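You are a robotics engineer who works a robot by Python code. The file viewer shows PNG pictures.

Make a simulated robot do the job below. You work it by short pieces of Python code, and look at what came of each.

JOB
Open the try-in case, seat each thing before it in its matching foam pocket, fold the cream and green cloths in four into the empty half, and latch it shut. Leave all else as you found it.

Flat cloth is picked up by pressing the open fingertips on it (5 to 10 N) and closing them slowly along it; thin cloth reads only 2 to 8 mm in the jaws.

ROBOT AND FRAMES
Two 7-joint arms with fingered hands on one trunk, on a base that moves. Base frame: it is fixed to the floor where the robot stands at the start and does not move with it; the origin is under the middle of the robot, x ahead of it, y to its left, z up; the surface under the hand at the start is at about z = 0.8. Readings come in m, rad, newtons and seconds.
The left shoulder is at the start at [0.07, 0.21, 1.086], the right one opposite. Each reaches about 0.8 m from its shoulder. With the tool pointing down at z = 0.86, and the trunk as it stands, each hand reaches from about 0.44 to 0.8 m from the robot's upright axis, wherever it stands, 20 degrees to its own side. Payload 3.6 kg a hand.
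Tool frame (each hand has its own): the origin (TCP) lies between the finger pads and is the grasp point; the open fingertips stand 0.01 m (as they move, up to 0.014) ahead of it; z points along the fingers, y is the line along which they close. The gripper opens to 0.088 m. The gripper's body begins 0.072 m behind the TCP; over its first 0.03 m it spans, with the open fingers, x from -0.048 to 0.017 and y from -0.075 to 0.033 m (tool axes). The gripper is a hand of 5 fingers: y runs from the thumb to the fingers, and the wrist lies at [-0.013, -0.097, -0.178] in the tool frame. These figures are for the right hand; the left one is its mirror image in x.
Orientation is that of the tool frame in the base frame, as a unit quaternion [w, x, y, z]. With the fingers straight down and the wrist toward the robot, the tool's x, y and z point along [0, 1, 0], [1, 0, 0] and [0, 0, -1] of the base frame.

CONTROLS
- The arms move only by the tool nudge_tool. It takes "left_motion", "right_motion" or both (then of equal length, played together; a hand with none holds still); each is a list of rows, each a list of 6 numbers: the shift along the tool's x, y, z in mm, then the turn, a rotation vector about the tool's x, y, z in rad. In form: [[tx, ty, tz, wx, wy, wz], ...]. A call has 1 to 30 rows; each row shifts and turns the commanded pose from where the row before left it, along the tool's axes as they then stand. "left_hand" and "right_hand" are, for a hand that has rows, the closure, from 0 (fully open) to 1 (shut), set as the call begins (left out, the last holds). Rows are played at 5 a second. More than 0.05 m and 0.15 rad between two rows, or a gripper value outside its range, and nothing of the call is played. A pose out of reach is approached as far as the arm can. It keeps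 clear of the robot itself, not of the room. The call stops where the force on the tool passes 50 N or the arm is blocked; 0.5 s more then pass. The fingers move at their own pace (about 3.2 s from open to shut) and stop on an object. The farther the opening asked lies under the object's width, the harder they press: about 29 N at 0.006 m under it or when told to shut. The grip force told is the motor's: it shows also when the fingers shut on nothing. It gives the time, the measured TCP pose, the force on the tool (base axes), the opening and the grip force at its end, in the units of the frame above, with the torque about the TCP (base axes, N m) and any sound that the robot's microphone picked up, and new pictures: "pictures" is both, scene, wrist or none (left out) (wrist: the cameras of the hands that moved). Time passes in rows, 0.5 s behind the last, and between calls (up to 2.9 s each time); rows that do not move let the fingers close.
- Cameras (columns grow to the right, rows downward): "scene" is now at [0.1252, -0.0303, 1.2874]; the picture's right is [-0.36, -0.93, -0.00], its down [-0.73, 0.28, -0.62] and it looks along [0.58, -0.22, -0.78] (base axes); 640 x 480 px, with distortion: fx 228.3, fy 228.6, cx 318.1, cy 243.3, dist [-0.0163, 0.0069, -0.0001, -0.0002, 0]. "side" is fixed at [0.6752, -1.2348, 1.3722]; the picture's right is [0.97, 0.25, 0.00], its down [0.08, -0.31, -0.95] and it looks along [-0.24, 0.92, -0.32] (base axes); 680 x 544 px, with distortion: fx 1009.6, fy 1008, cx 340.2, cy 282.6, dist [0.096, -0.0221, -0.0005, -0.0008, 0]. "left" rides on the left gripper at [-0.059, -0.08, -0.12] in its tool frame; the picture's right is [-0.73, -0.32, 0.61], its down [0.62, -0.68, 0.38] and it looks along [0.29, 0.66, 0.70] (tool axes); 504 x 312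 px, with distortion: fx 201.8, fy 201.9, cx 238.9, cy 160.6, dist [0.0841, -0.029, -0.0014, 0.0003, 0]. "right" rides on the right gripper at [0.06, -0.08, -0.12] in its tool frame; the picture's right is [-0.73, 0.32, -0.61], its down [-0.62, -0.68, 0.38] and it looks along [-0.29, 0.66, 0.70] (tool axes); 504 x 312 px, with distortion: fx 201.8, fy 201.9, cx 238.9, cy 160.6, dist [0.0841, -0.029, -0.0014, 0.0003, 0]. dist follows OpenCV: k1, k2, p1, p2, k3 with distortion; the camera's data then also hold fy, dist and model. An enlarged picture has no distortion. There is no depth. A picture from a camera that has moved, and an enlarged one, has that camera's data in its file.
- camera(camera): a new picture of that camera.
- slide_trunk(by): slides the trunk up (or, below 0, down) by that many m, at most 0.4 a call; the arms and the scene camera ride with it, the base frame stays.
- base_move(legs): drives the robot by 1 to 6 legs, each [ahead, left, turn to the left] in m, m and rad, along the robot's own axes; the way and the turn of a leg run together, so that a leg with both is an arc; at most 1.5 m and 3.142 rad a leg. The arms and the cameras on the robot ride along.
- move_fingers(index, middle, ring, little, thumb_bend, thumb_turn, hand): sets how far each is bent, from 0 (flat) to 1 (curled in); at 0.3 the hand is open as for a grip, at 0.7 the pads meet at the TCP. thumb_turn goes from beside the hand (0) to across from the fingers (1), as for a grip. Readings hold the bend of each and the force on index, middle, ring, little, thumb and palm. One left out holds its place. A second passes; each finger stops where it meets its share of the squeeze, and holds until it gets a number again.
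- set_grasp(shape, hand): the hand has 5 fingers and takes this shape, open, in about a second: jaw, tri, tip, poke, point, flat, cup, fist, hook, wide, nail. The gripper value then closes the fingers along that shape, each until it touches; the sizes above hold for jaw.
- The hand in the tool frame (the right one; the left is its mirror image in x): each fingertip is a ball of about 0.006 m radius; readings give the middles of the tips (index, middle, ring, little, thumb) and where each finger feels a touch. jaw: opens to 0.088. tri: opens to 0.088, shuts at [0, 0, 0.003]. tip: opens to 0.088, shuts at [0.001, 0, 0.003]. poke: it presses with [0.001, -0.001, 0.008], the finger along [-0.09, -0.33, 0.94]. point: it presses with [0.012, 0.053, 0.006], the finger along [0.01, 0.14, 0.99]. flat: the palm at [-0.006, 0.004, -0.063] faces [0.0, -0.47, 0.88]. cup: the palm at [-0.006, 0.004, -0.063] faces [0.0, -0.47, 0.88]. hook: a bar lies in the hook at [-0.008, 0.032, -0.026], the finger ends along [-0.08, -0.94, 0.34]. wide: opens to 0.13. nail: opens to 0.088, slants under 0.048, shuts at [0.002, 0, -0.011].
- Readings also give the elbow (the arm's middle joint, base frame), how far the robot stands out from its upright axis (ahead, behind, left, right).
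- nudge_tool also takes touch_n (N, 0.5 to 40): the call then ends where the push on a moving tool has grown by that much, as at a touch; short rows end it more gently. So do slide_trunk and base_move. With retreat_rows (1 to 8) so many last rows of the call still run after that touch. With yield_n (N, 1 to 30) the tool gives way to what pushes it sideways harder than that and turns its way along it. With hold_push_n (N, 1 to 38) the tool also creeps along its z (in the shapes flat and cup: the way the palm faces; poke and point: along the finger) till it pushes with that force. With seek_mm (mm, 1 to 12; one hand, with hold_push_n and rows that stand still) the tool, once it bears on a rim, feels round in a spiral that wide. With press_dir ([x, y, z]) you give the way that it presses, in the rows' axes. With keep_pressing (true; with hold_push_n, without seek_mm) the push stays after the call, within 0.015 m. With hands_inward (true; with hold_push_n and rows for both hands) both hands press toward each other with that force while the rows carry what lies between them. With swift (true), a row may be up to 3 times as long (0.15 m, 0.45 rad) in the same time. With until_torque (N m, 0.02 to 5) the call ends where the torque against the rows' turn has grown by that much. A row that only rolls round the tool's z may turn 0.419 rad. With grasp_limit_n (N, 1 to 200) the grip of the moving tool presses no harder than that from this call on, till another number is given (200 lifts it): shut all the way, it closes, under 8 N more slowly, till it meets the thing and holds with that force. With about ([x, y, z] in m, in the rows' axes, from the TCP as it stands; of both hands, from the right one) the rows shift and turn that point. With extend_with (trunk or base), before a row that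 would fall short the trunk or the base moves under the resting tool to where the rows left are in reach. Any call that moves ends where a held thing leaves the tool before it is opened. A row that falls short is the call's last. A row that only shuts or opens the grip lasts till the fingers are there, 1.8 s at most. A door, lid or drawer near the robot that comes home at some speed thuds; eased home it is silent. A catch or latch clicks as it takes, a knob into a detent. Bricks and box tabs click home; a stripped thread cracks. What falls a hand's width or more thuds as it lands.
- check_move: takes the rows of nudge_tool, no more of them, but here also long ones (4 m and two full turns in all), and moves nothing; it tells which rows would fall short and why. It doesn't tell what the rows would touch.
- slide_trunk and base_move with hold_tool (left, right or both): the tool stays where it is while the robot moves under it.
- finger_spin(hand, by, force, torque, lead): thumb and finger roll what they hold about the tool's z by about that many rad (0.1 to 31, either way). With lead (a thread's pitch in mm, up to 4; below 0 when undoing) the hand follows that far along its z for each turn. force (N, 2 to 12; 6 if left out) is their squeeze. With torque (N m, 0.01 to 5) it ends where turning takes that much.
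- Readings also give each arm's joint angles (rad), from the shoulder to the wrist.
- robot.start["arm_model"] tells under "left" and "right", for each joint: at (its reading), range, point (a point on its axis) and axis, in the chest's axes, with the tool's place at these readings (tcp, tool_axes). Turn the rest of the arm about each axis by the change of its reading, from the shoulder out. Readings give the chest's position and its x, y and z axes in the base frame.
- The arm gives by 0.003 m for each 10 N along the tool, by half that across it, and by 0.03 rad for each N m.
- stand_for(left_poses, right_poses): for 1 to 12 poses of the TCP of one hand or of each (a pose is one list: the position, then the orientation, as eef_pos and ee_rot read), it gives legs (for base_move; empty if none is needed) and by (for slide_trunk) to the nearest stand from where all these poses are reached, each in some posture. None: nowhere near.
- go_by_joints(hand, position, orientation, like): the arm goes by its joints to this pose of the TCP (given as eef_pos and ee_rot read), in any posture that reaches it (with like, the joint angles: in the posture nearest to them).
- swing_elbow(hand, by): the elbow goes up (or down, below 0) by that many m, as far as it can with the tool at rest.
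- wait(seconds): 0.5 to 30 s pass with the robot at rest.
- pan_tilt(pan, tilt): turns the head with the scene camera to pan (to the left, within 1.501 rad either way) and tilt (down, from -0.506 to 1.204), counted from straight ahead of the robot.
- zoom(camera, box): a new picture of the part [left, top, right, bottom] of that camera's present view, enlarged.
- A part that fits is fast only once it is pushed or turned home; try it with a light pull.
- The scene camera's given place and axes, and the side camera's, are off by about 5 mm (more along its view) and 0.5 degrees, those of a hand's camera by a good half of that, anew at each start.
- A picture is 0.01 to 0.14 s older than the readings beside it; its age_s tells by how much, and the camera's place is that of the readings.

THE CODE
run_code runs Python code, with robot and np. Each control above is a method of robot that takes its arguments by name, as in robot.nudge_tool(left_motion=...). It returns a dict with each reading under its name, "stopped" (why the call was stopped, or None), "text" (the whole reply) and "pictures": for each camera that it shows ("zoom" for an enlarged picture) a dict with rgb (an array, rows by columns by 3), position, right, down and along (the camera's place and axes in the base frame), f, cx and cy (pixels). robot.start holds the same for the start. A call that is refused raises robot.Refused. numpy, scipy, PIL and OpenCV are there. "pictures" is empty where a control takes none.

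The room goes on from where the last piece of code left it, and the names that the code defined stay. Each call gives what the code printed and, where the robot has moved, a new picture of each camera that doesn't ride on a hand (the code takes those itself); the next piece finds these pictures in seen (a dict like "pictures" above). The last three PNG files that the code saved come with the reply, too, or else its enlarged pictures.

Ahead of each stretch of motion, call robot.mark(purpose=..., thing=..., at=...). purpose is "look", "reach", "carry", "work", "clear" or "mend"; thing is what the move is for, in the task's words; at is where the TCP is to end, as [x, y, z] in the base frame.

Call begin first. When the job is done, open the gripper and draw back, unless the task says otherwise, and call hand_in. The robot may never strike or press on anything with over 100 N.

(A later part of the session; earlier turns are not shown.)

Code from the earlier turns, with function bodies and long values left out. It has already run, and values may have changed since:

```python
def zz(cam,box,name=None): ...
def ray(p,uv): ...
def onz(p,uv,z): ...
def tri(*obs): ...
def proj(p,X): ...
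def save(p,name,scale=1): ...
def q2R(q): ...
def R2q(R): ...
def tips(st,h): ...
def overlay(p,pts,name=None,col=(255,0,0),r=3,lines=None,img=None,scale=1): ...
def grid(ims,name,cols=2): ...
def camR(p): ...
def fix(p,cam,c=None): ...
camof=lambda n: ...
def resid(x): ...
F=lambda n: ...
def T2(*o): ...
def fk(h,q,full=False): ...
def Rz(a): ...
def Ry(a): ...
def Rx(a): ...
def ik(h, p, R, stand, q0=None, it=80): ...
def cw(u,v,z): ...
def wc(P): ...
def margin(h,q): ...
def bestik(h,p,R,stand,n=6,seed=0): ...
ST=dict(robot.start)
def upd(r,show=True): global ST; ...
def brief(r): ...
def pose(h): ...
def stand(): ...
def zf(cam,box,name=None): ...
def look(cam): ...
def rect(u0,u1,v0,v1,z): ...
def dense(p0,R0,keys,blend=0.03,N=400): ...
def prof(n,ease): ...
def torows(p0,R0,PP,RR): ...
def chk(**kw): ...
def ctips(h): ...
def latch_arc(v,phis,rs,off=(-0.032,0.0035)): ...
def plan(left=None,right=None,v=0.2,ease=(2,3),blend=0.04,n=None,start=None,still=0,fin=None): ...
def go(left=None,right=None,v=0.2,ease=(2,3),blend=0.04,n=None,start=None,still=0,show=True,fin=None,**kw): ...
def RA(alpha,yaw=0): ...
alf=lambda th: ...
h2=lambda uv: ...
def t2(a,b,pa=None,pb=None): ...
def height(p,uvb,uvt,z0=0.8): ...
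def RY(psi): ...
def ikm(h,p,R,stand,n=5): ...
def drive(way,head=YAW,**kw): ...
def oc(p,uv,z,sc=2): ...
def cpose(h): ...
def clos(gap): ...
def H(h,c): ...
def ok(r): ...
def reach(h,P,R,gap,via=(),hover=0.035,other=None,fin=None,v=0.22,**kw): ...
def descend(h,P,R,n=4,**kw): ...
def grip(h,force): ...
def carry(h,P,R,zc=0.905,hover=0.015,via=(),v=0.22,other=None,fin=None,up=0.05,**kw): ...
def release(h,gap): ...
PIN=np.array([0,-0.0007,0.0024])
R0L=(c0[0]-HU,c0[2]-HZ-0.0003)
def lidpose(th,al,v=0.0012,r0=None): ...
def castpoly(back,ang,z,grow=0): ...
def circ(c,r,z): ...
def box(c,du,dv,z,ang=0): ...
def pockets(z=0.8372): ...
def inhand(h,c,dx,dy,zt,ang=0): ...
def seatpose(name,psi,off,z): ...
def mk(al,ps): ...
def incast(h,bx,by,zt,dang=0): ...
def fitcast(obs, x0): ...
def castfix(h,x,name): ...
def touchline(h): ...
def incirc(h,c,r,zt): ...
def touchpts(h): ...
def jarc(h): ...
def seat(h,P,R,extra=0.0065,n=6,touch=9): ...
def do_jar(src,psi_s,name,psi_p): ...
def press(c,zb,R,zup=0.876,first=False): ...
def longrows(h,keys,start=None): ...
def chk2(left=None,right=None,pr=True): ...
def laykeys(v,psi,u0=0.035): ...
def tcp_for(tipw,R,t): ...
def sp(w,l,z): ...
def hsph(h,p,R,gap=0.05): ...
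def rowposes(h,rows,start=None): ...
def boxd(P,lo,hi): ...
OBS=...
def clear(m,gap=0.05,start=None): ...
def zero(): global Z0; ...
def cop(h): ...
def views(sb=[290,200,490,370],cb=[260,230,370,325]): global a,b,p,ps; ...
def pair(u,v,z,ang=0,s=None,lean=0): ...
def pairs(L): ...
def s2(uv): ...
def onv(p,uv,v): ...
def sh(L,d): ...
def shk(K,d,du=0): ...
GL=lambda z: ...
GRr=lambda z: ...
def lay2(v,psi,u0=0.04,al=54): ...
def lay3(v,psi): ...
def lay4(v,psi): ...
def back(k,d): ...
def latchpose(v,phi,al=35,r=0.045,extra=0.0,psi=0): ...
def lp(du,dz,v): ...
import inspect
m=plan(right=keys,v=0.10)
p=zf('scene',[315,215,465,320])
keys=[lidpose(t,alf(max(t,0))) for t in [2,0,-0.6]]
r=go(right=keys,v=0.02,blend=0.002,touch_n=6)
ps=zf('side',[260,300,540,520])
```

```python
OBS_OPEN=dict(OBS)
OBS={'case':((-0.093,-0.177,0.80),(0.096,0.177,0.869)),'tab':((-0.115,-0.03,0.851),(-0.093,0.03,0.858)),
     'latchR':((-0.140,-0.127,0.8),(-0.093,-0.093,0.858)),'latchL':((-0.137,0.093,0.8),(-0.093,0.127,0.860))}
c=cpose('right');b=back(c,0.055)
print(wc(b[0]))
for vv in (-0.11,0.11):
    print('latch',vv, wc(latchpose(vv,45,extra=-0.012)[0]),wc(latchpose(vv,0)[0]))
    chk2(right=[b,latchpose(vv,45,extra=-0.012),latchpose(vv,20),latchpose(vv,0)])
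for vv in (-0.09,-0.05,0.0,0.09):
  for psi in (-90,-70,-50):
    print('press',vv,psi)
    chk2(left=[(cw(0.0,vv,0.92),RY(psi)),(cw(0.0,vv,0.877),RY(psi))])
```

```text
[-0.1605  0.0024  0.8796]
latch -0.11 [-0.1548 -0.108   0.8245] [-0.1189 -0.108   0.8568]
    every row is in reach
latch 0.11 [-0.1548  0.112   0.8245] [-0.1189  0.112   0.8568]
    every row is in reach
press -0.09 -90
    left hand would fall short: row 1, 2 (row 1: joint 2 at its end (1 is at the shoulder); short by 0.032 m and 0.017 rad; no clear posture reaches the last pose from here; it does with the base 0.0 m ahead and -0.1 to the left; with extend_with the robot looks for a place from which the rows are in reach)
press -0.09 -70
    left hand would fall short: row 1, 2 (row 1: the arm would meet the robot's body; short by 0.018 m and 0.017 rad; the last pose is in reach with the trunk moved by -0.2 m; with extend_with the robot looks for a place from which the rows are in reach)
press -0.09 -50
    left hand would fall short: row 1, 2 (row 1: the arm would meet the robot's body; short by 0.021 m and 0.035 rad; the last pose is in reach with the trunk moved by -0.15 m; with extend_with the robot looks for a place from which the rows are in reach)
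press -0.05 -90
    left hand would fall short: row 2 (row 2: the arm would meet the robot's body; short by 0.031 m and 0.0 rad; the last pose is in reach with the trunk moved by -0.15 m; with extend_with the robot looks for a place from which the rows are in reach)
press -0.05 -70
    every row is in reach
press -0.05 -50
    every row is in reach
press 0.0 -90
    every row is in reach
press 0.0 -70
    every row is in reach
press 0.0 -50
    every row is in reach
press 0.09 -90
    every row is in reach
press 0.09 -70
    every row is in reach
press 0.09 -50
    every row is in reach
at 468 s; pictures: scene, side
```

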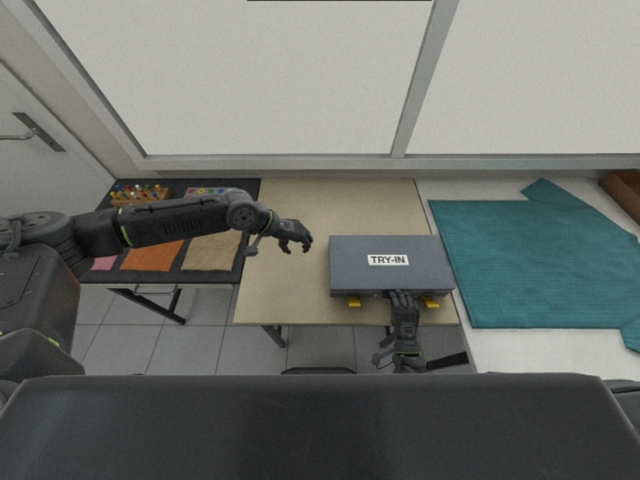

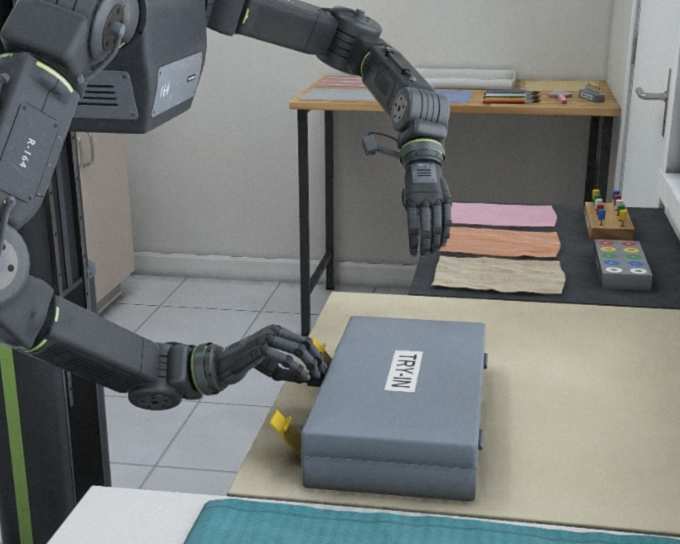

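```python
c=cpose('right');b=back(c,0.055)
Lp=lambda z,v=0.0,u=0.0:(cw(u,v,z),RA(89,-80))
m1=plan(left=[(cw(-0.005,0.16,0.935),RA(88,-80))],right=[b],v=0.2,ease=(2,0));print(len(m1['left_motion']));clear(m1,0.024)
st={'left':(cw(-0.005,0.16,0.935),RA(88,-80)),'right':b}
RK=[(cw(-0.170,-0.075,0.865),RA(31)),(cw(-0.168,-0.108,0.835),RA(35)),latchpose(-0.11,45,extra=-0.012)]
m2=plan(left=[Lp(0.92,0.02),Lp(0.884)],right=RK,v=0.15,start=st,blend=0.03);print(len(m2['left_motion']));clear(m2,0.01,start=st)
chk2(left=[st['left'],Lp(0.92,0.02),Lp(0.876)],right=[b,RK[0],RK[2]])
st2={'left':Lp(0.877),'right':latchpose(-0.11,0)}
RK2=[(cw(-0.150,-0.100,0.870),RA(35)),(cw(-0.165,0.0,0.870),RA(35)),(cw(-0.168,0.09,0.845),RA(35)),latchpose(0.11,40,extra=-0.012),latchpose(0.11,20),latchpose(0.11,0)]
m3=plan(left=[Lp(0.8769)],right=RK2,v=0.2,start=st2);clear(m3,0.01,start=st2)
chk2(left=[Lp(0.92,0.02)]+[Lp(0.877)]*7,right=[b,latchpose(-0.11,0)]+RK2)
```

```text
4
clearance mm: {'r-case': (6, 0), 'r-tab': (3, 0)}
9
clearance mm: {'l-case': (5, 8), 'r-latchR': (-1, 8)}
    every row is in reach
clearance mm: {'l-case': (-2, 10), 'r-case': (10, 10), 'r-latchR': (-8, 0), 'r-latchL': (-8, 9)}
    every row is in reach
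at 468 s; pictures: scene, side
```

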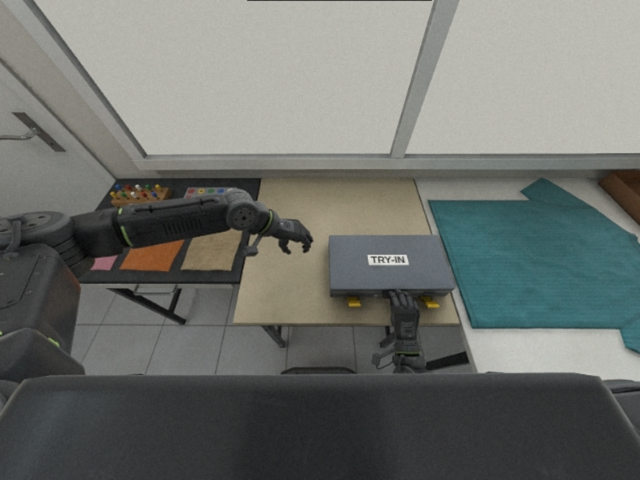

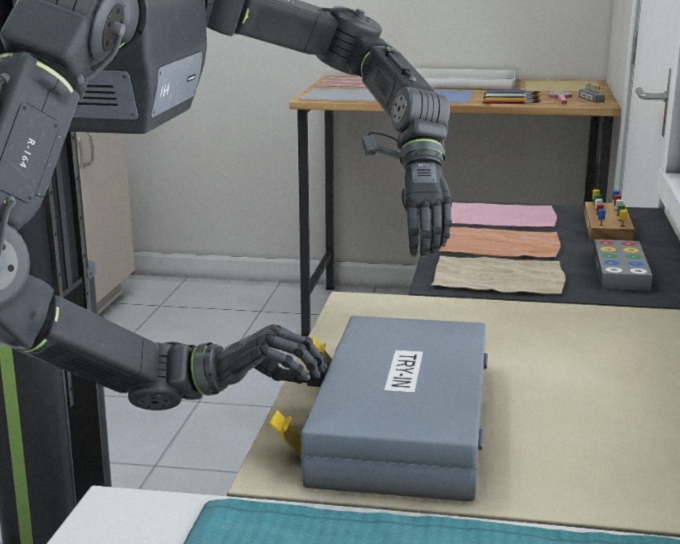

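```python
robot.mark(purpose='clear',thing='try-in case lid',at=[float(x) for x in b[0]])
r=release('right',20)
c=cpose('right');b=back(c,0.055)
r=go(left=[(cw(-0.008,0.20,0.94),RA(88,-80))],right=[b],v=0.15,ease=(2,1),left_hand=0.45)
if not r['stopped']:
    RK=[(cw(-0.172,-0.075,0.865),RA(31)),(cw(-0.170,-0.108,0.842),RA(35)),(cw(-0.161,-0.108,0.830),RA(35))]
    robot.mark(purpose='reach',thing='right latch of the try-in case, left hand to steady the lid',at=[float(x) for x in RK[-1][0]])
    r=go(left=[Lp(0.925,0.025),Lp(0.884)],right=RK,v=0.17,ease=(1,3),blend=0.03,right_hand=1.0,grasp_limit_n=25)
ps=zf('side',[260,300,540,520]);save(ps,'z.png',2)
p=zf('scene',[315,215,465,320]);save(p,'z2.png',2)
```

```text
L [0.4252 0.1396 0.9449] case [-0.0101  0.27    0.9449] F [0.1, -0.5, -0.5] gap 0.0305 grip 0.0 ff [0.0, 0.0, 0.1, 0.0, 0.1, 0.0]
R [ 0.3528 -0.1374  0.8564] case [-0.1099  0.0016  0.8564] F [2.6, -3.6, -0.6] gap 0.0814 grip 0.1 ff [0.1, 0.1, 0.0, 0.0, 0.1, 0.1]
  > right joints allow a turn about the tool's z of: [3.142, -1.745]
L [0.4343 0.0703 0.9401] case [-0.008   0.2001  0.9401] F [0.1, 0.2, -0.7] gap 0.0472 grip 0.1 ff [0.0, 0.0, 0.0, 0.0, 0.1, 0.1]
R [ 0.3033 -0.1427  0.8799] case [-0.1597  0.0013  0.8799] F [1.9, -3.4, -0.8] gap 0.0814 grip 0.1 ff [0.1, 0.0, 0.1, 0.0, 0.0, 0.1]
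  > left joints allow a turn about the tool's z of: [1.92, -1.222]
  > right joints allow a turn about the tool's z of: [3.142, -1.745]
  err left [-0.0026  0.1078  0.1   ] mm  q [1.206, 0.565, -1.655, 1.758, 1.354, -0.688, -0.232]
  err right [-0.0568 -0.3803 -0.0832] mm  q [-0.539, 0.719, -0.747, 1.799, -2.059, -1.215, 2.379]
L [ 0.4618 -0.1285  0.8828] case [-0.0005 -0.0004  0.8828] F [0.0, -0.3, -0.3] gap 0.0472 grip 0.0 ff [0.1, 0.0, 0.0, 0.0, 0.0, 0.1]
R [ 0.3128 -0.2524  0.8302] case [-0.1612 -0.1088  0.8302] F [1.5, -3.1, -0.4] gap 0.0241 grip 0.1 ff [0.1, 0.1, 0.0, 0.0, 0.0, 0.0]
  > left joints allow a turn about the tool's z of: [0.524, -1.222]
  > right joints allow a turn about the tool's z of: [3.316, -3.142]
  err left [-0.5 -0.5 -1.2] mm  q [1.059, -0.126, -1.607, 1.038, 1.278, -0.703, -0.262]
  err right [-0.1304 -0.8131  0.2   ] mm  q [-0.559, 0.908, -0.688, 1.644, -1.916, -1.18, 2.639]
at 477 s; pictures: scene, side, z.png, z2.png
```

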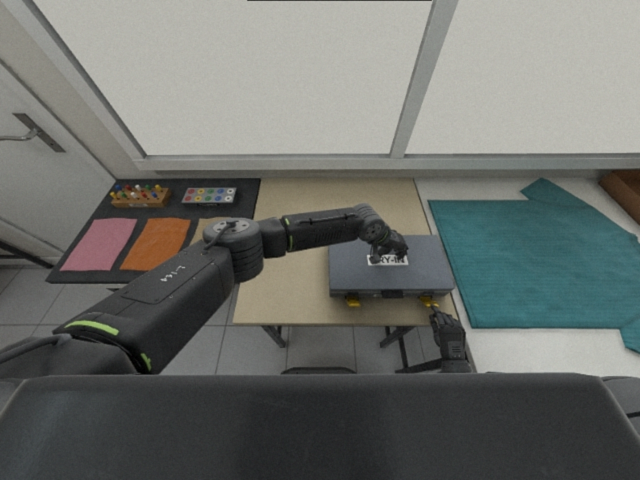

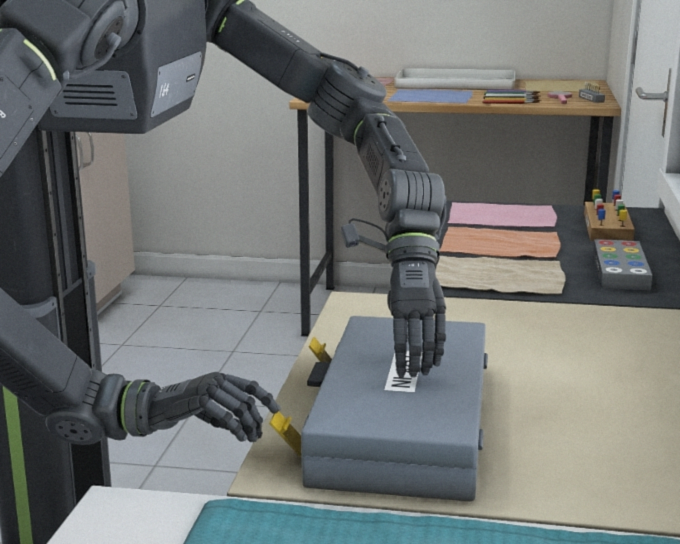

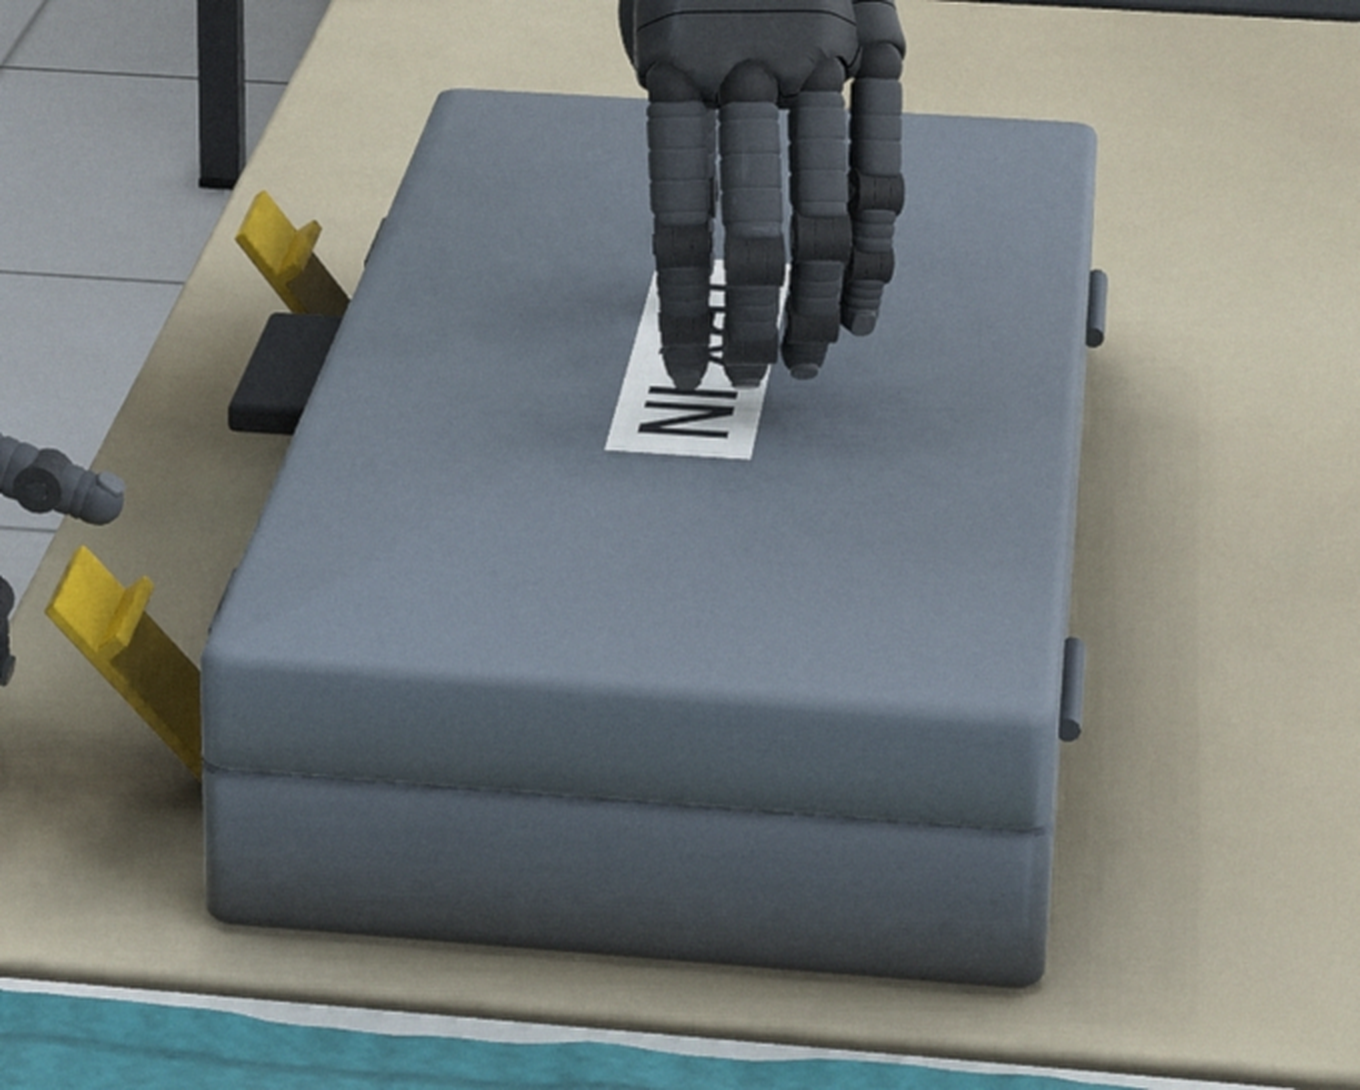

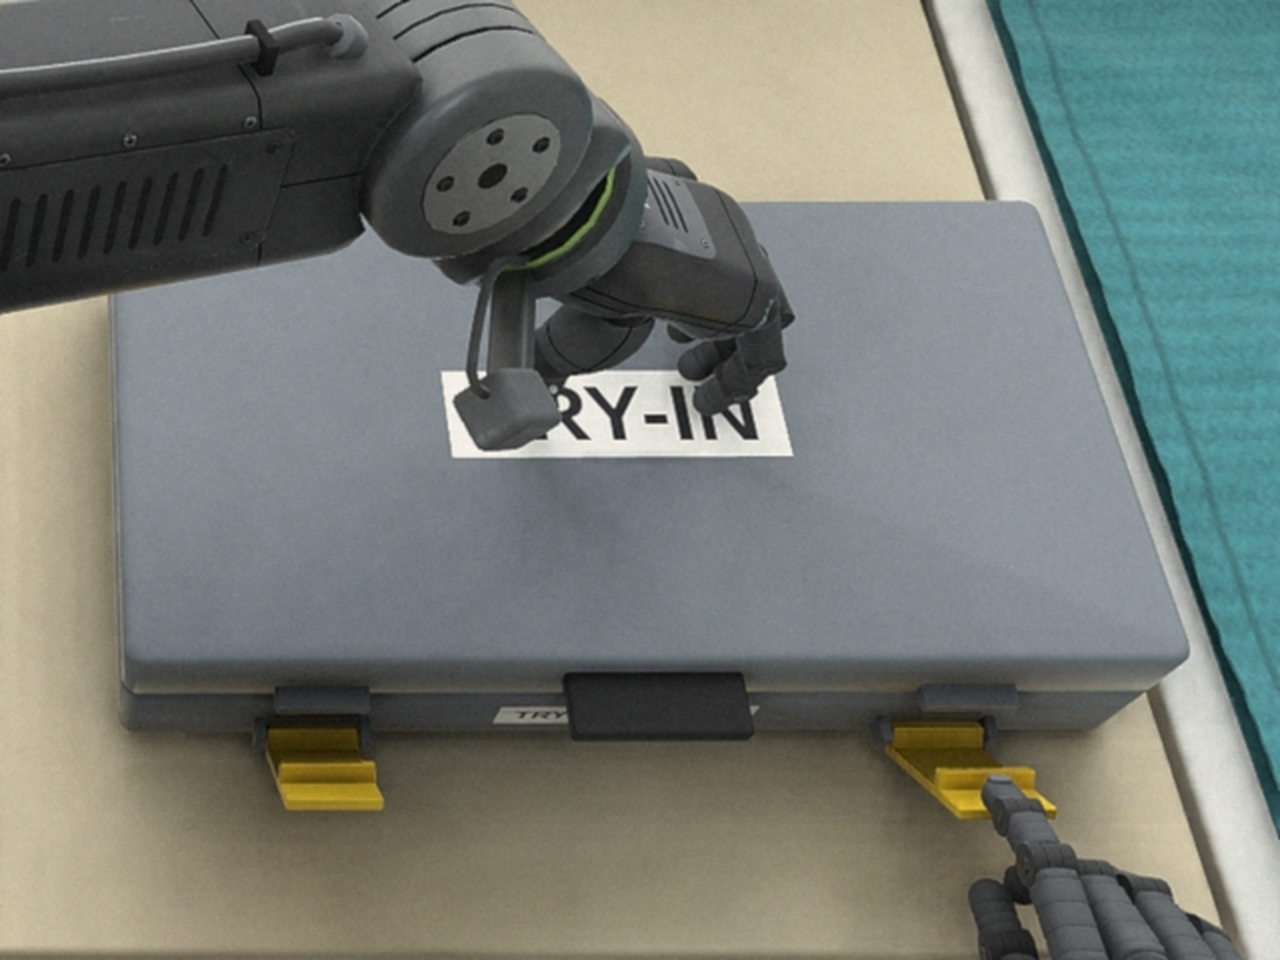

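```python
print(r['text'])
print(ctips('right'))
ps=zf('side',[200,350,340,470]);save(ps,'z.png',2)
bb=look('right');overlay(bb,None,scale=2).save('h.png')
```

```text
clock: 475.7
left_eef_pos: [0.4618, -0.1285, 0.8828]
left_ee_rot: [0.006, 0.991, 0.137, -0.002]
left_wrist_force: [0.0, -0.3, -0.3]
left_wrist_torque: [0.02, -0.01, 0.02]
left_finger_gap: 0.0472
left_finger_force: 0.0
left_shape: jaw
left_bend: [0.49, 0.48, 0.48, 0.48, 0.49, 1.0]
left_finger forces: [0.1, 0.0, 0.0, 0.0, 0.0, 0.1]
left_fingertips: [[-0.0055, 0.0298, 0.0027], [0.0088, 0.0306, 0.0029], [0.0227, 0.0306, 0.0007], [0.0358, 0.0319, -0.0099], [-0.0006, -0.031, 0.0018]]
left_joint angles: [1.059, -0.126, -1.607, 1.038, 1.278, -0.703, -0.262]
left_elbow: [0.301, 0.214, 1.137]
right_eef_pos: [0.3128, -0.2524, 0.8302]
right_ee_rot: [0.309, 0.597, 0.655, 0.344]
right_wrist_force: [1.5, -3.1, -0.4]
right_wrist_torque: [0.09, 0.01, 0.45]
right_finger_gap: 0.0241
right_finger_force: 0.1
right_shape: jaw
right_bend: [0.32, 0.71, 0.71, 0.69, 0.66, 1.0]
right_finger forces: [0.1, 0.1, 0.0, 0.0, 0.0, 0.0]
right_fingertips: [[0.0051, 0.0471, 0.0031], [-0.0089, 0.0029, 0.0044], [-0.0232, 0.0032, 0.0008], [-0.0365, 0.0079, -0.0097], [-0.0001, -0.0121, 0.0033]]
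right_joint angles: [-0.559, 0.908, -0.688, 1.644, -1.916, -1.18, 2.639]
right_elbow: [0.012, -0.402, 1.101]
left joints allow a turn about the tool's z of: [0.524, -1.222]
right joints allow a turn about the tool's z of: [3.316, -3.142]
trunk travel left (down, up): [-0.821, 0.119]
robot x, y, heading: [-0.0106, 0.0391, 0.102]
stands out: [0.51, 0.27, 0.27, 0.52]
chest position: [-0.0119, 0.0364, 1.2854]
chest axes: [[0.9949, 0.101, -0.0016], [-0.101, 0.9949, 0.0017], [0.0018, -0.0016, 1.0]]
head pan, tilt: [0.0, 0.998]
[[-0.1317 -0.1041  0.8671]
 [-0.156  -0.1177  0.83  ]
 [-0.1588 -0.132   0.8322]
 [-0.1648 -0.1454  0.842 ]
 [-0.1654 -0.1088  0.8184]]
at 479 s; pictures: z.png, h.png
```

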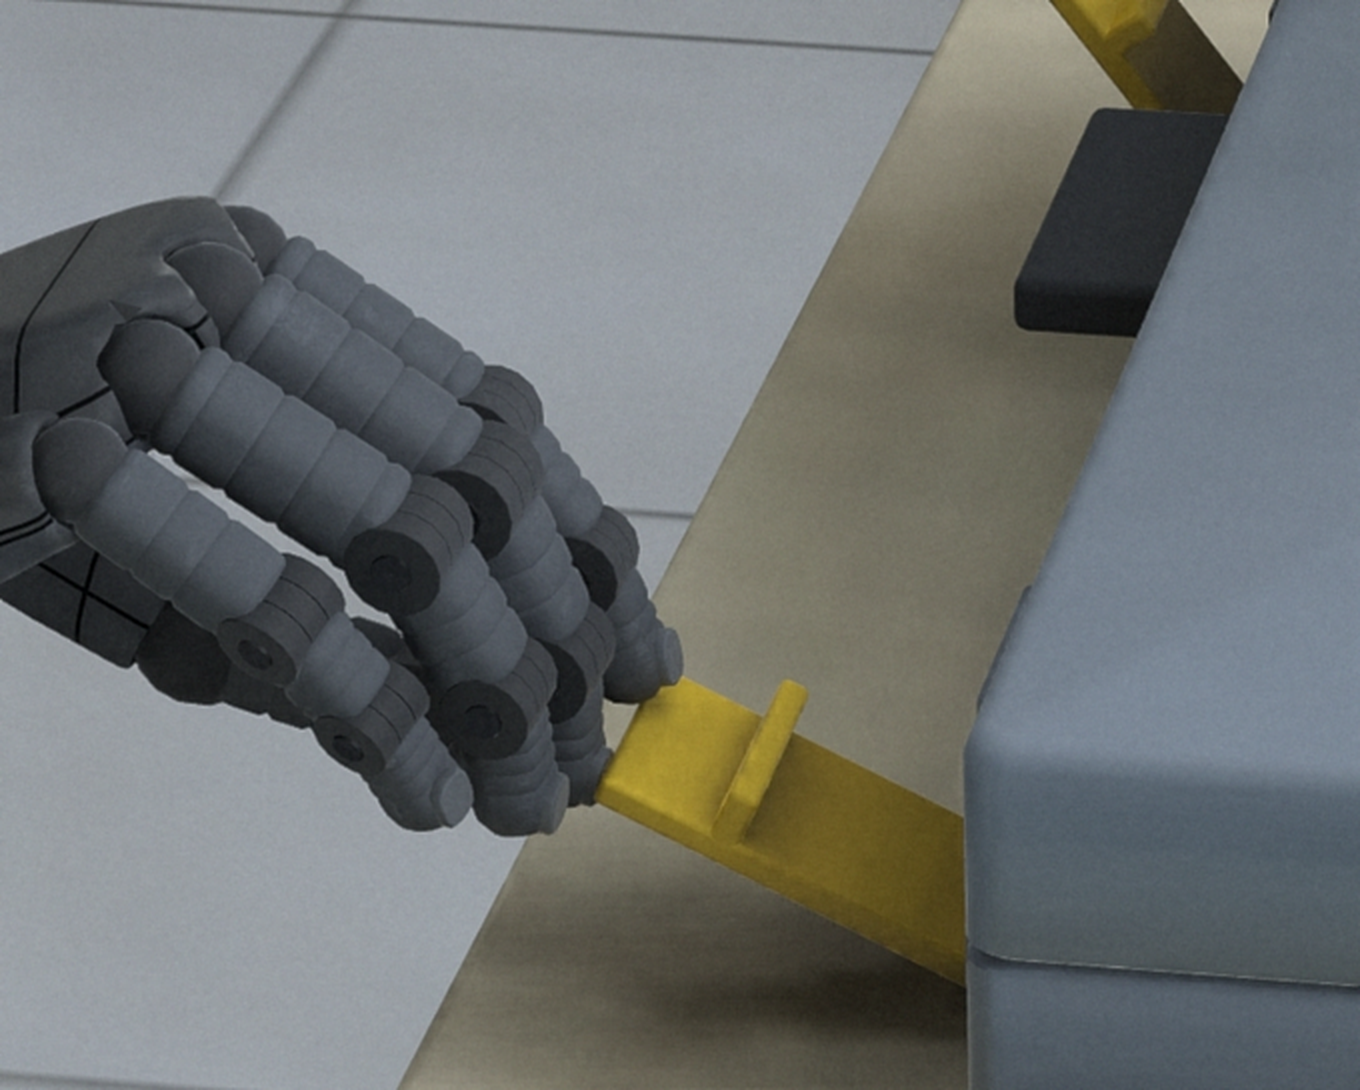

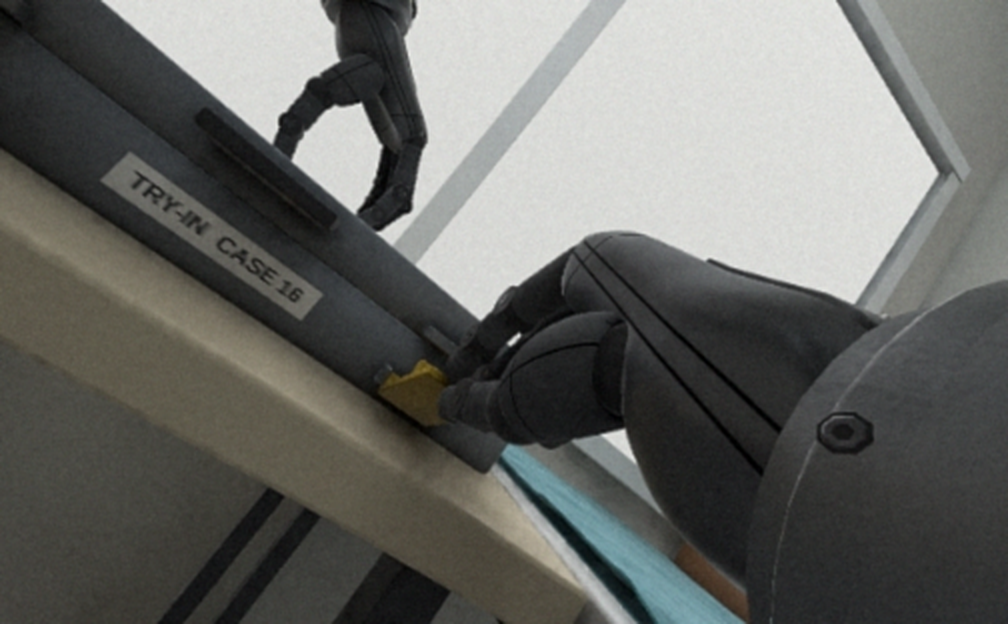

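```python
r=upd(robot.wait(seconds=0.5))
print(ST['right_bend'],ST['right_touch'],ST['right_finger forces'])
print(ctips('right'))
def latchlines(v,phi):
    f=np.radians(phi);L=[]
    P=lambda r,o,vv:cw(-0.098-r*np.sin(f)-o*np.cos(f),vv,0.815+r*np.cos(f)-o*np.sin(f))
    return [P(0.054,0.009,v-0.016),P(0.054,0.005,v-0.016),P(0.054,0.005,v+0.016),P(0.0,0.009,v-0.016)]
ps=zf('side',[200,350,340,470])
pts=[]
for ph in (43,55,60,65,70): pts+=latchlines(-0.11,ph)[:1]
overlay(ps,pts,'z.png')
```

```text
L [ 0.4617 -0.1285  0.8828] case [-0.0006 -0.0004  0.8828] F [0.2, -0.2, -0.2] gap 0.0472 grip 0.1 ff [0.0, 0.1, 0.0, 0.0, 0.0, 0.0]
R [ 0.3124 -0.2523  0.8302] case [-0.1616 -0.1087  0.8302] F [0.1, -2.6, 0.1] gap 0.0 grip 6.6 ff [0.0, 0.1, 0.0, 0.1, 0.0, 0.0]
[0.68, 0.72, 0.71, 0.71, 0.7, 1.0] [[0.0044, 0.0051, 0.0035], [-0.0113, 0.0061, 0.0068], [-0.0225, 0.0028, 0.0007], None, [0.0, -0.0071, -0.0016]] [0.0, 0.1, 0.0, 0.1, 0.0, 0.0]
[[-0.1543 -0.105   0.8365]
 [-0.1597 -0.1166  0.8294]
 [-0.1597 -0.1316  0.8329]
 [-0.1687 -0.1445  0.8396]
 [-0.159  -0.1081  0.8317]]
at 479 s; pictures: scene, side, z.png
```

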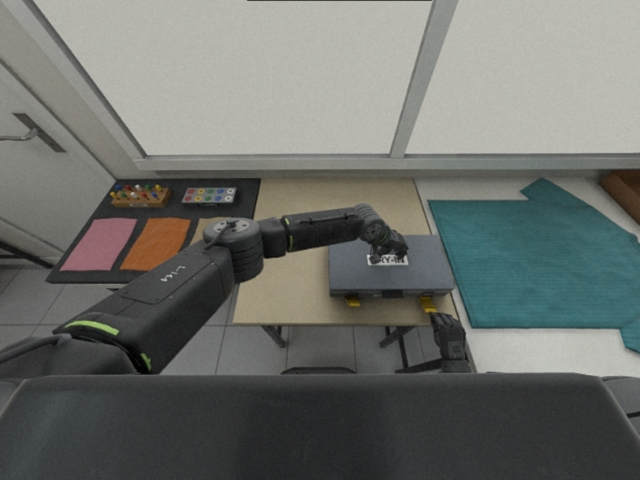

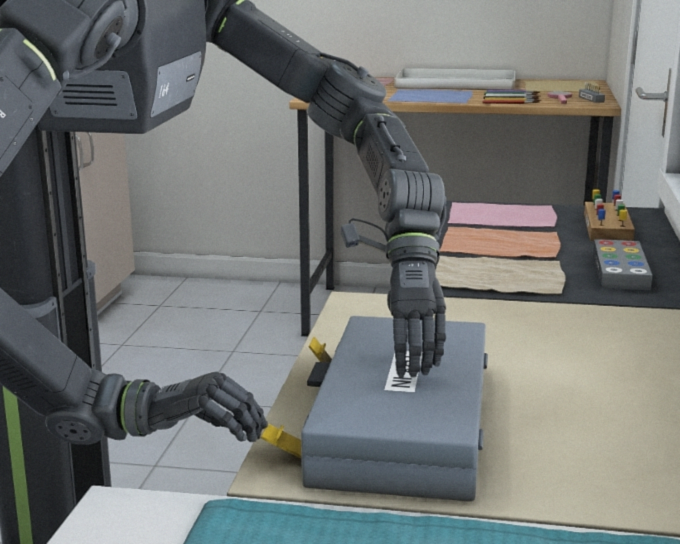

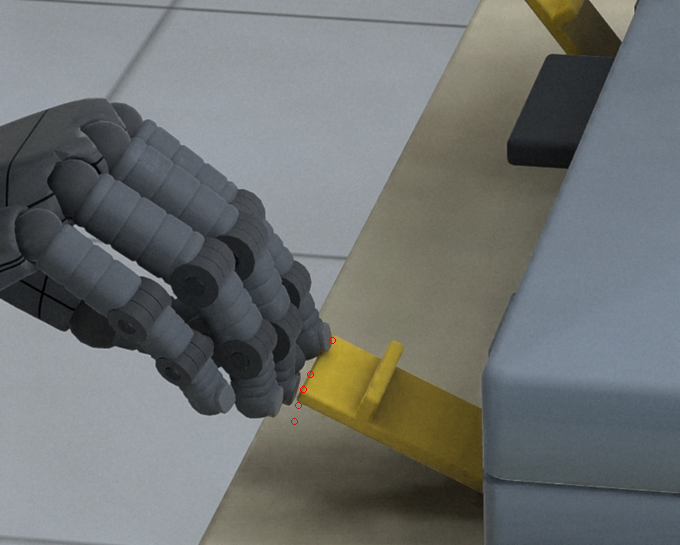

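```python
robot.mark(purpose='work',thing='steady the lid and close the right latch',at=[float(x) for x in latchpose(-0.11,0)[0]])
r=upd(robot.nudge_tool(left_motion=[[0,0,3,0,0,0],[0,0,3,0,0,0]]+[[0]*6]*3,hold_push_n=22,keep_pressing=True))
print([l for l in r['text'].split('\n') if 'press' in l or 'mean' in l or 'sound' in l])
if not r['stopped']:
    K=[(cw(-0.165,-0.108,0.823),RA(35)),(cw(-0.160,-0.108,0.8185),RA(35)),latchpose(-0.11,55,r=0.051),latchpose(-0.11,40,r=0.047),latchpose(-0.11,27),latchpose(-0.11,16)]
    r=go(right=K,v=0.04,ease=(1,2),blend=0.002,touch_n=12)
    print([l for l in r['text'].split('\n') if 'press' in l or 'mean' in l or 'sound' in l], ctips('right'))
ps=zf('side',[220,340,360,460]);save(ps,'z.png',2)
```

```text
L [ 0.462  -0.1296  0.8782] case [-0.0005 -0.0016  0.8782] F [1.3, -0.2, 23.8] gap 0.0505 grip 0.2 ff [2.9, 1.9, 0.0, 0.1, 19.3, 0.0]
R [ 0.3118 -0.2519  0.8305] case [-0.1622 -0.1082  0.8305] F [1.3, -3.2, -0.7] gap 0.0 grip 2.8 ff [0.1, 0.0, 0.1, 0.0, 0.1, 0.0]
  > left joints allow a turn about the tool's z of: [0.349, -1.222]
['left_mean force: [1.28, -0.29, 24.76]', 'left_still pressing with: 22', 'right_mean force: [1.41, -3.23, -0.85]']
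STOPPED: stopped in row 4 (right hand): the force on the tool changed by as much as was asked; the commanded pose now lies on the row's line, as far along as the tool got
L [ 0.4613 -0.1294  0.8775] case [-0.0011 -0.0013  0.8775] F [0.2, 1.6, 19.0] gap 0.0395 grip 3.0 ff [5.5, 1.6, 0.0, 0.0, 12.8, 0.0]
R [ 0.3099 -0.2509  0.8278] case [-0.1639 -0.107   0.8278] F [0.6, -3.4, 2.9] gap 0.0 grip 3.2 ff [7.3, 0.0, 0.0, 0.0, 0.0, 0.0]
  > right joints allow a turn about the tool's z of: [3.491, -3.142]
  > stopped in row 4 (right hand): the force on the tool changed by as much as was asked; the commanded pose now lies on the row's line, as far along as the tool got
  err right [-33.1565  -2.3467 -23.128 ] mm  q [-0.543, 0.894, -0.7, 1.611, -1.943, -1.196, 2.656]
['left_still pressing with: 22'] [[-0.1546 -0.1019  0.8348]
 [-0.1613 -0.1176  0.8264]
 [-0.1651 -0.13    0.8268]
 [-0.172  -0.1425  0.8349]
 [-0.163  -0.1056  0.8284]]
at 482 s; pictures: scene, side, z.png
```

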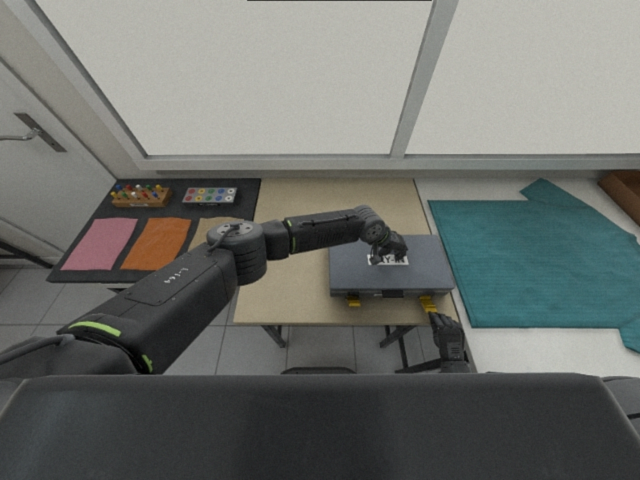

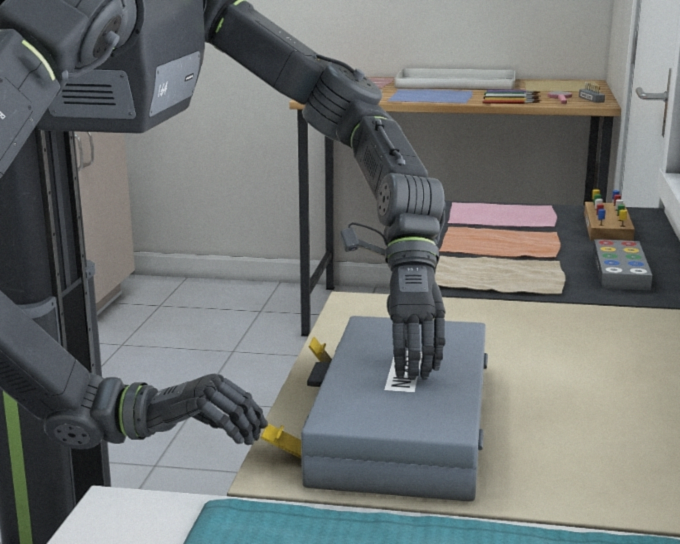

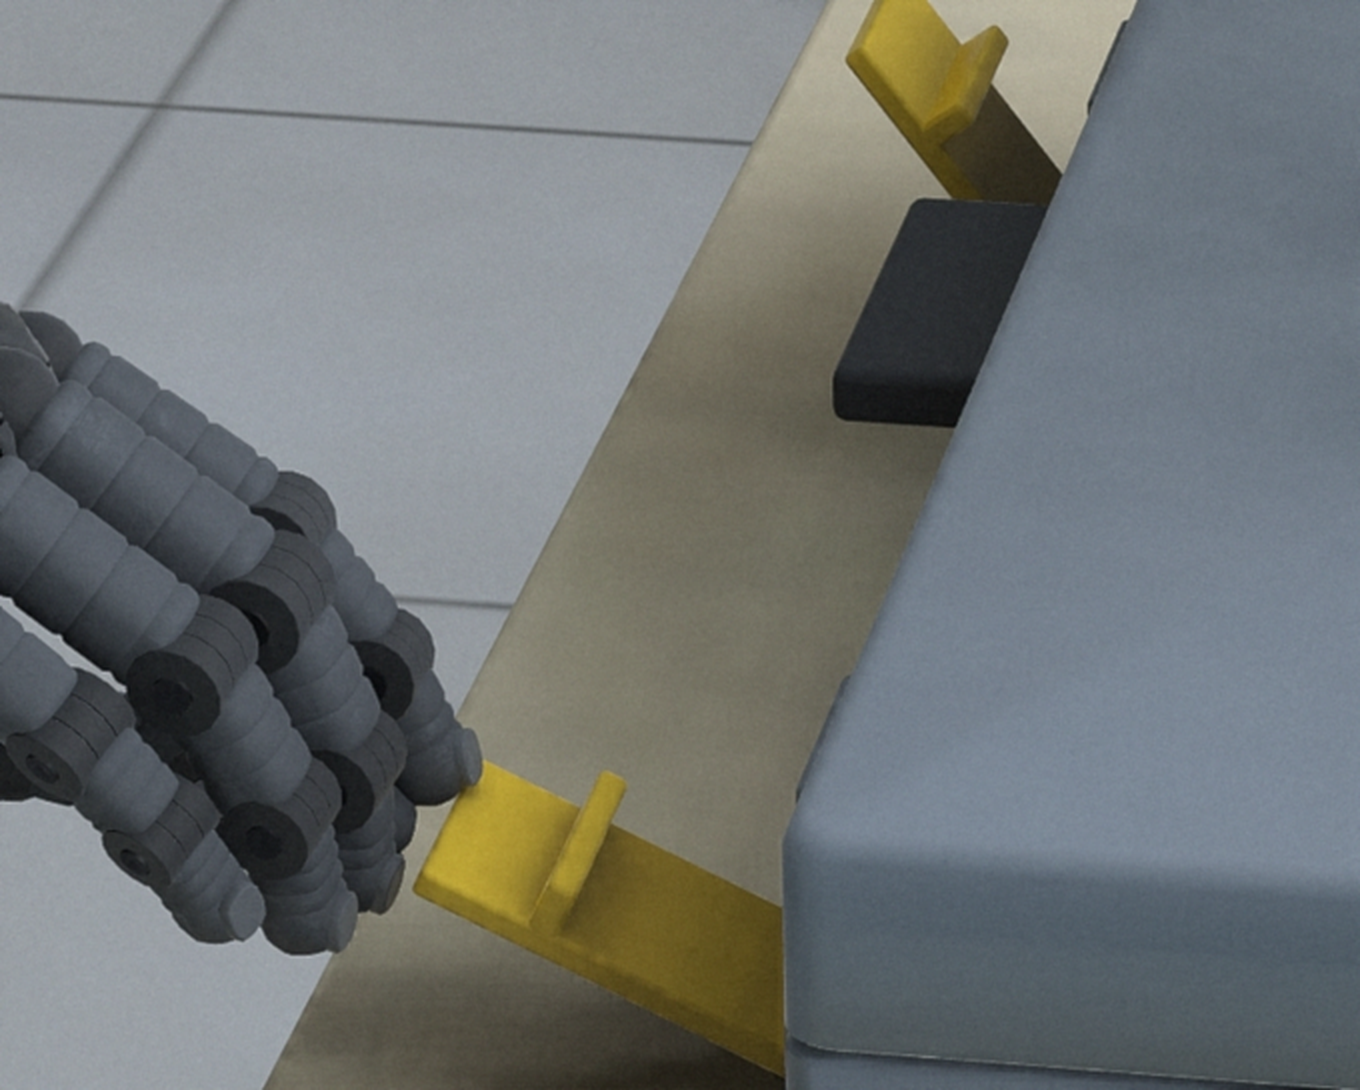

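```python
robot.mark(purpose='work',thing='close the right latch',at=[float(x) for x in latchpose(-0.11,0)[0]])
K=[(cw(-0.173,-0.108,0.8285),RA(35)),(cw(-0.172,-0.108,0.8195),RA(35)),(cw(-0.162,-0.108,0.8185),RA(35)),latchpose(-0.11,57,r=0.050),latchpose(-0.11,42,r=0.047),latchpose(-0.11,28),latchpose(-0.11,17)]
r=go(right=K,v=0.04,ease=(1,2),blend=0.003,touch_n=12)
print([l for l in r['text'].split('\n') if 'press' in l or 'mean' in l or 'sound' in l], ctips('right'))
ps=zf('side',[220,340,360,460]);save(ps,'z.png',2)
```

```text
L [ 0.4619 -0.1303  0.8776] case [-0.0006 -0.0022  0.8776] F [0.9, -0.7, 20.8] gap 0.0421 grip 0.7 ff [7.5, 0.0, 0.0, 0.0, 14.0, 0.0]
R [ 0.3438 -0.2494  0.849 ] case [-0.1301 -0.1089  0.849 ] F [1.0, -3.9, -1.5] gap 0.0 grip 3.0 ff [0.1, 0.1, 0.0, 0.1, 0.0, 0.0]
  > right joints allow a turn about the tool's z of: [2.967, -3.316]
  err right [ 1.4188 -0.7787 -1.454 ] mm  q [-0.525, 0.953, -0.653, 1.723, -1.84, -1.093, 2.585]
['left_still pressing with: 22'] [[-0.1233 -0.1033  0.8537]
 [-0.1275 -0.1195  0.8475]
 [-0.1292 -0.132   0.8506]
 [-0.1371 -0.1449  0.8587]
 [-0.1293 -0.108   0.8487]]
at 486 s; pictures: scene, side, z.png
```

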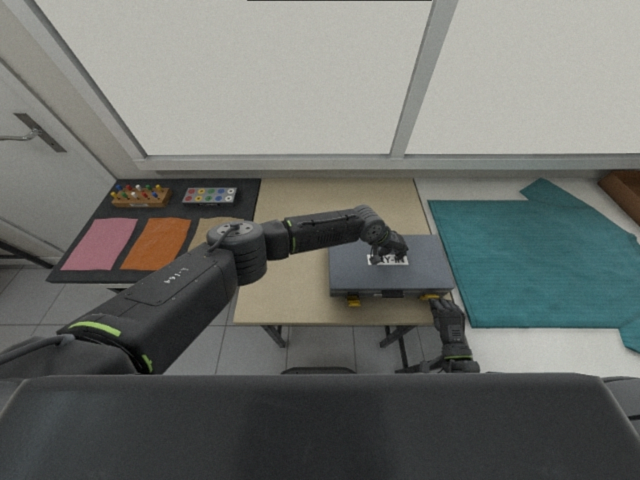

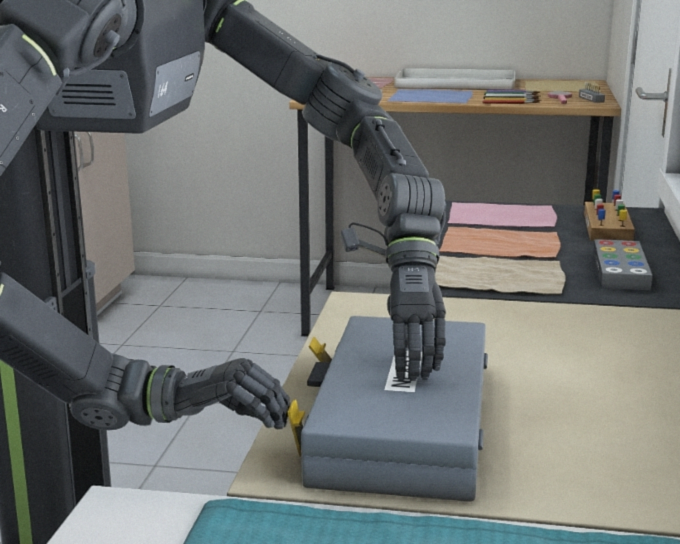

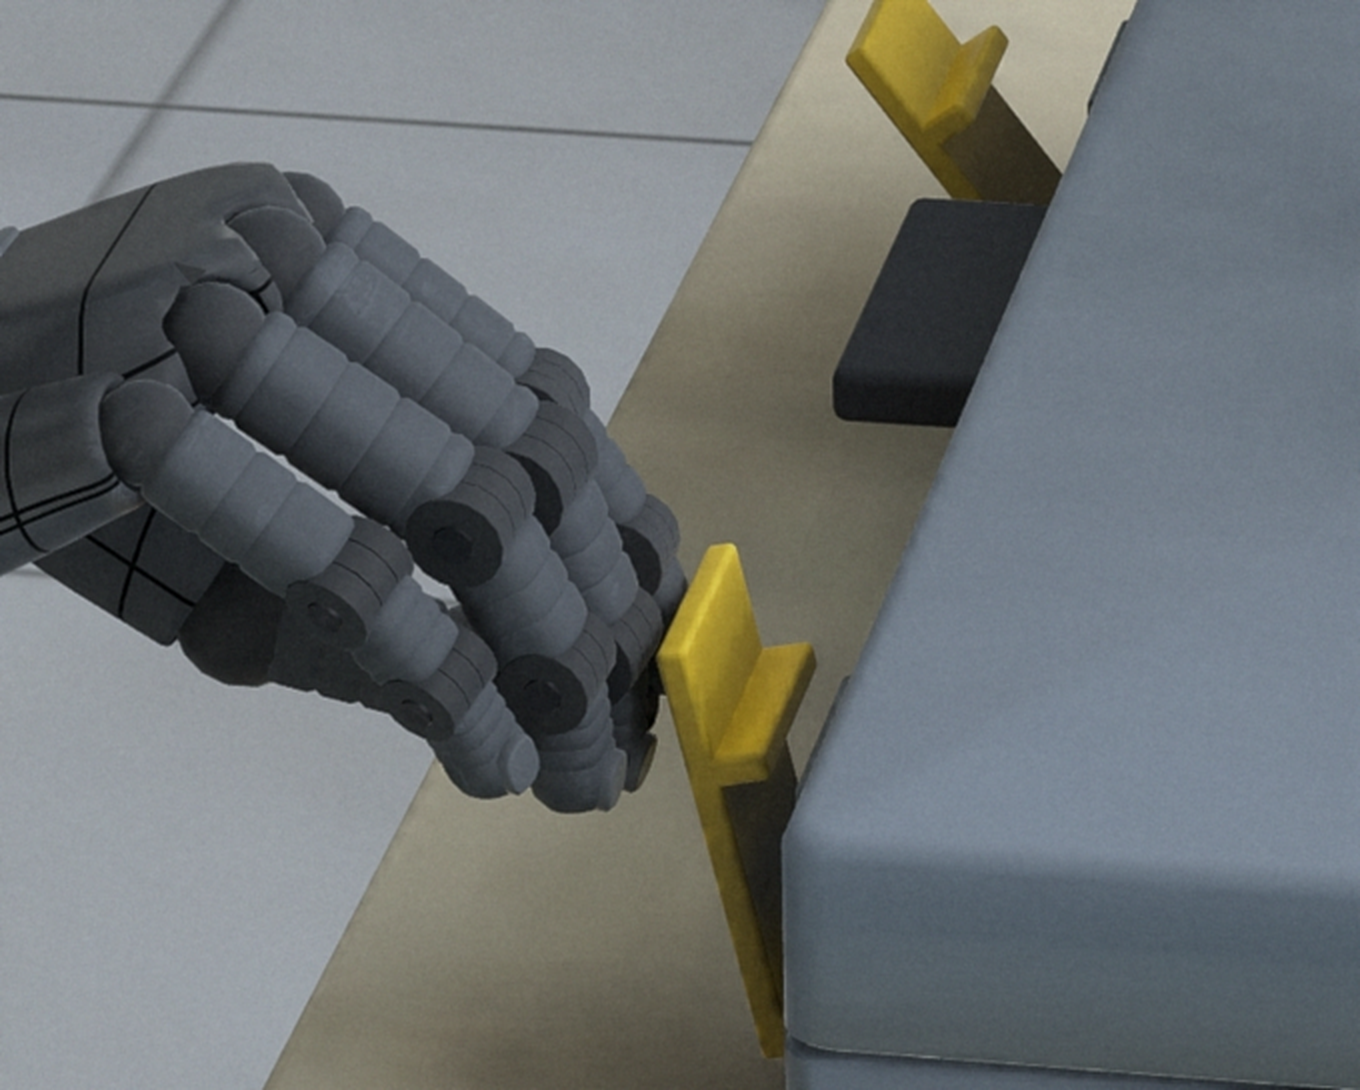

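```python
K=[latchpose(-0.11,8),latchpose(-0.11,0),latchpose(-0.11,0,extra=0.005)]
r=go(right=K,v=0.02,ease=(1,1),blend=0.002,touch_n=20)
print(r['text'][-900:]); print(ctips('right'))
ps=zf('side',[220,340,360,460]);save(ps,'z.png',2)
```

```text
L [ 0.4612 -0.13    0.8776] case [-0.0013 -0.0019  0.8776] F [2.6, -0.4, 21.2] gap 0.0422 grip 0.1 ff [8.3, 0.1, 0.1, 0.1, 13.6, 0.0]
R [ 0.3554 -0.2477  0.8576] case [-0.1184 -0.1084  0.8576] F [-9.7, -5.8, 0.0] gap 0.0 grip 2.7 ff [15.5, 0.5, 0.0, 0.0, 0.1, 0.0]
  > right joints allow a turn about the tool's z of: [2.793, -2.094]
  err right [-4.3945 -0.8321  0.7942] mm  q [-0.506, 0.958, -0.641, 1.742, -1.822, -1.068, 2.56]
0.0]
right_wrist_torque: [0.12, -0.16, 0.48]
right_finger_gap: 0.0
right_finger_force: 2.7
right_shape: jaw
right_bend: [0.72, 0.72, 0.71, 0.71, 0.7, 1.0]
right_finger forces: [15.5, 0.5, 0.0, 0.0, 0.1, 0.0]
right_fingertips: [[0.0048, 0.0043, 0.001], [-0.009, -0.0011, 0.0017], [-0.0231, 0.0019, -0.0003], [-0.0359, 0.0039, -0.0115], [0.0002, -0.0028, 0.0019]]
right_touch: [[0.0028, 0.0049, 0.0044], [-0.011, 0.0124, 0.0008], -, -, -]
right_joint angles: [-0.506, 0.958, -0.641, 1.742, -1.822, -1.068, 2.56]
right_elbow: [0.029, -0.411, 1.108]
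right joints allow a turn about the tool's z of: [2.793, -2.094]
trunk travel left (down, up): [-0.821, 0.119]
robot x, y, heading: [-0.0107, 0.0391, 0.102]
stands out: [0.51, 0.27, 0.27, 0.53]
chest position: [-0.0169, 0.0369, 1.2855]
chest axes: [[0.9949, 0.1007, 0.0024], [-0.1007, 0.9949, 0.001], [-0.0022, -0.0012, 1.0]]
head pan, tilt: [0.0, 0.998]
[[-0.1151 -0.1036  0.8605]
 [-0.1176 -0.1174  0.8558]
 [-0.1174 -0.1315  0.8594]
 [-0.1255 -0.1443  0.8675]
 [-0.1184 -0.1082  0.8542]]
at 488 s; pictures: scene, side, z.png
```

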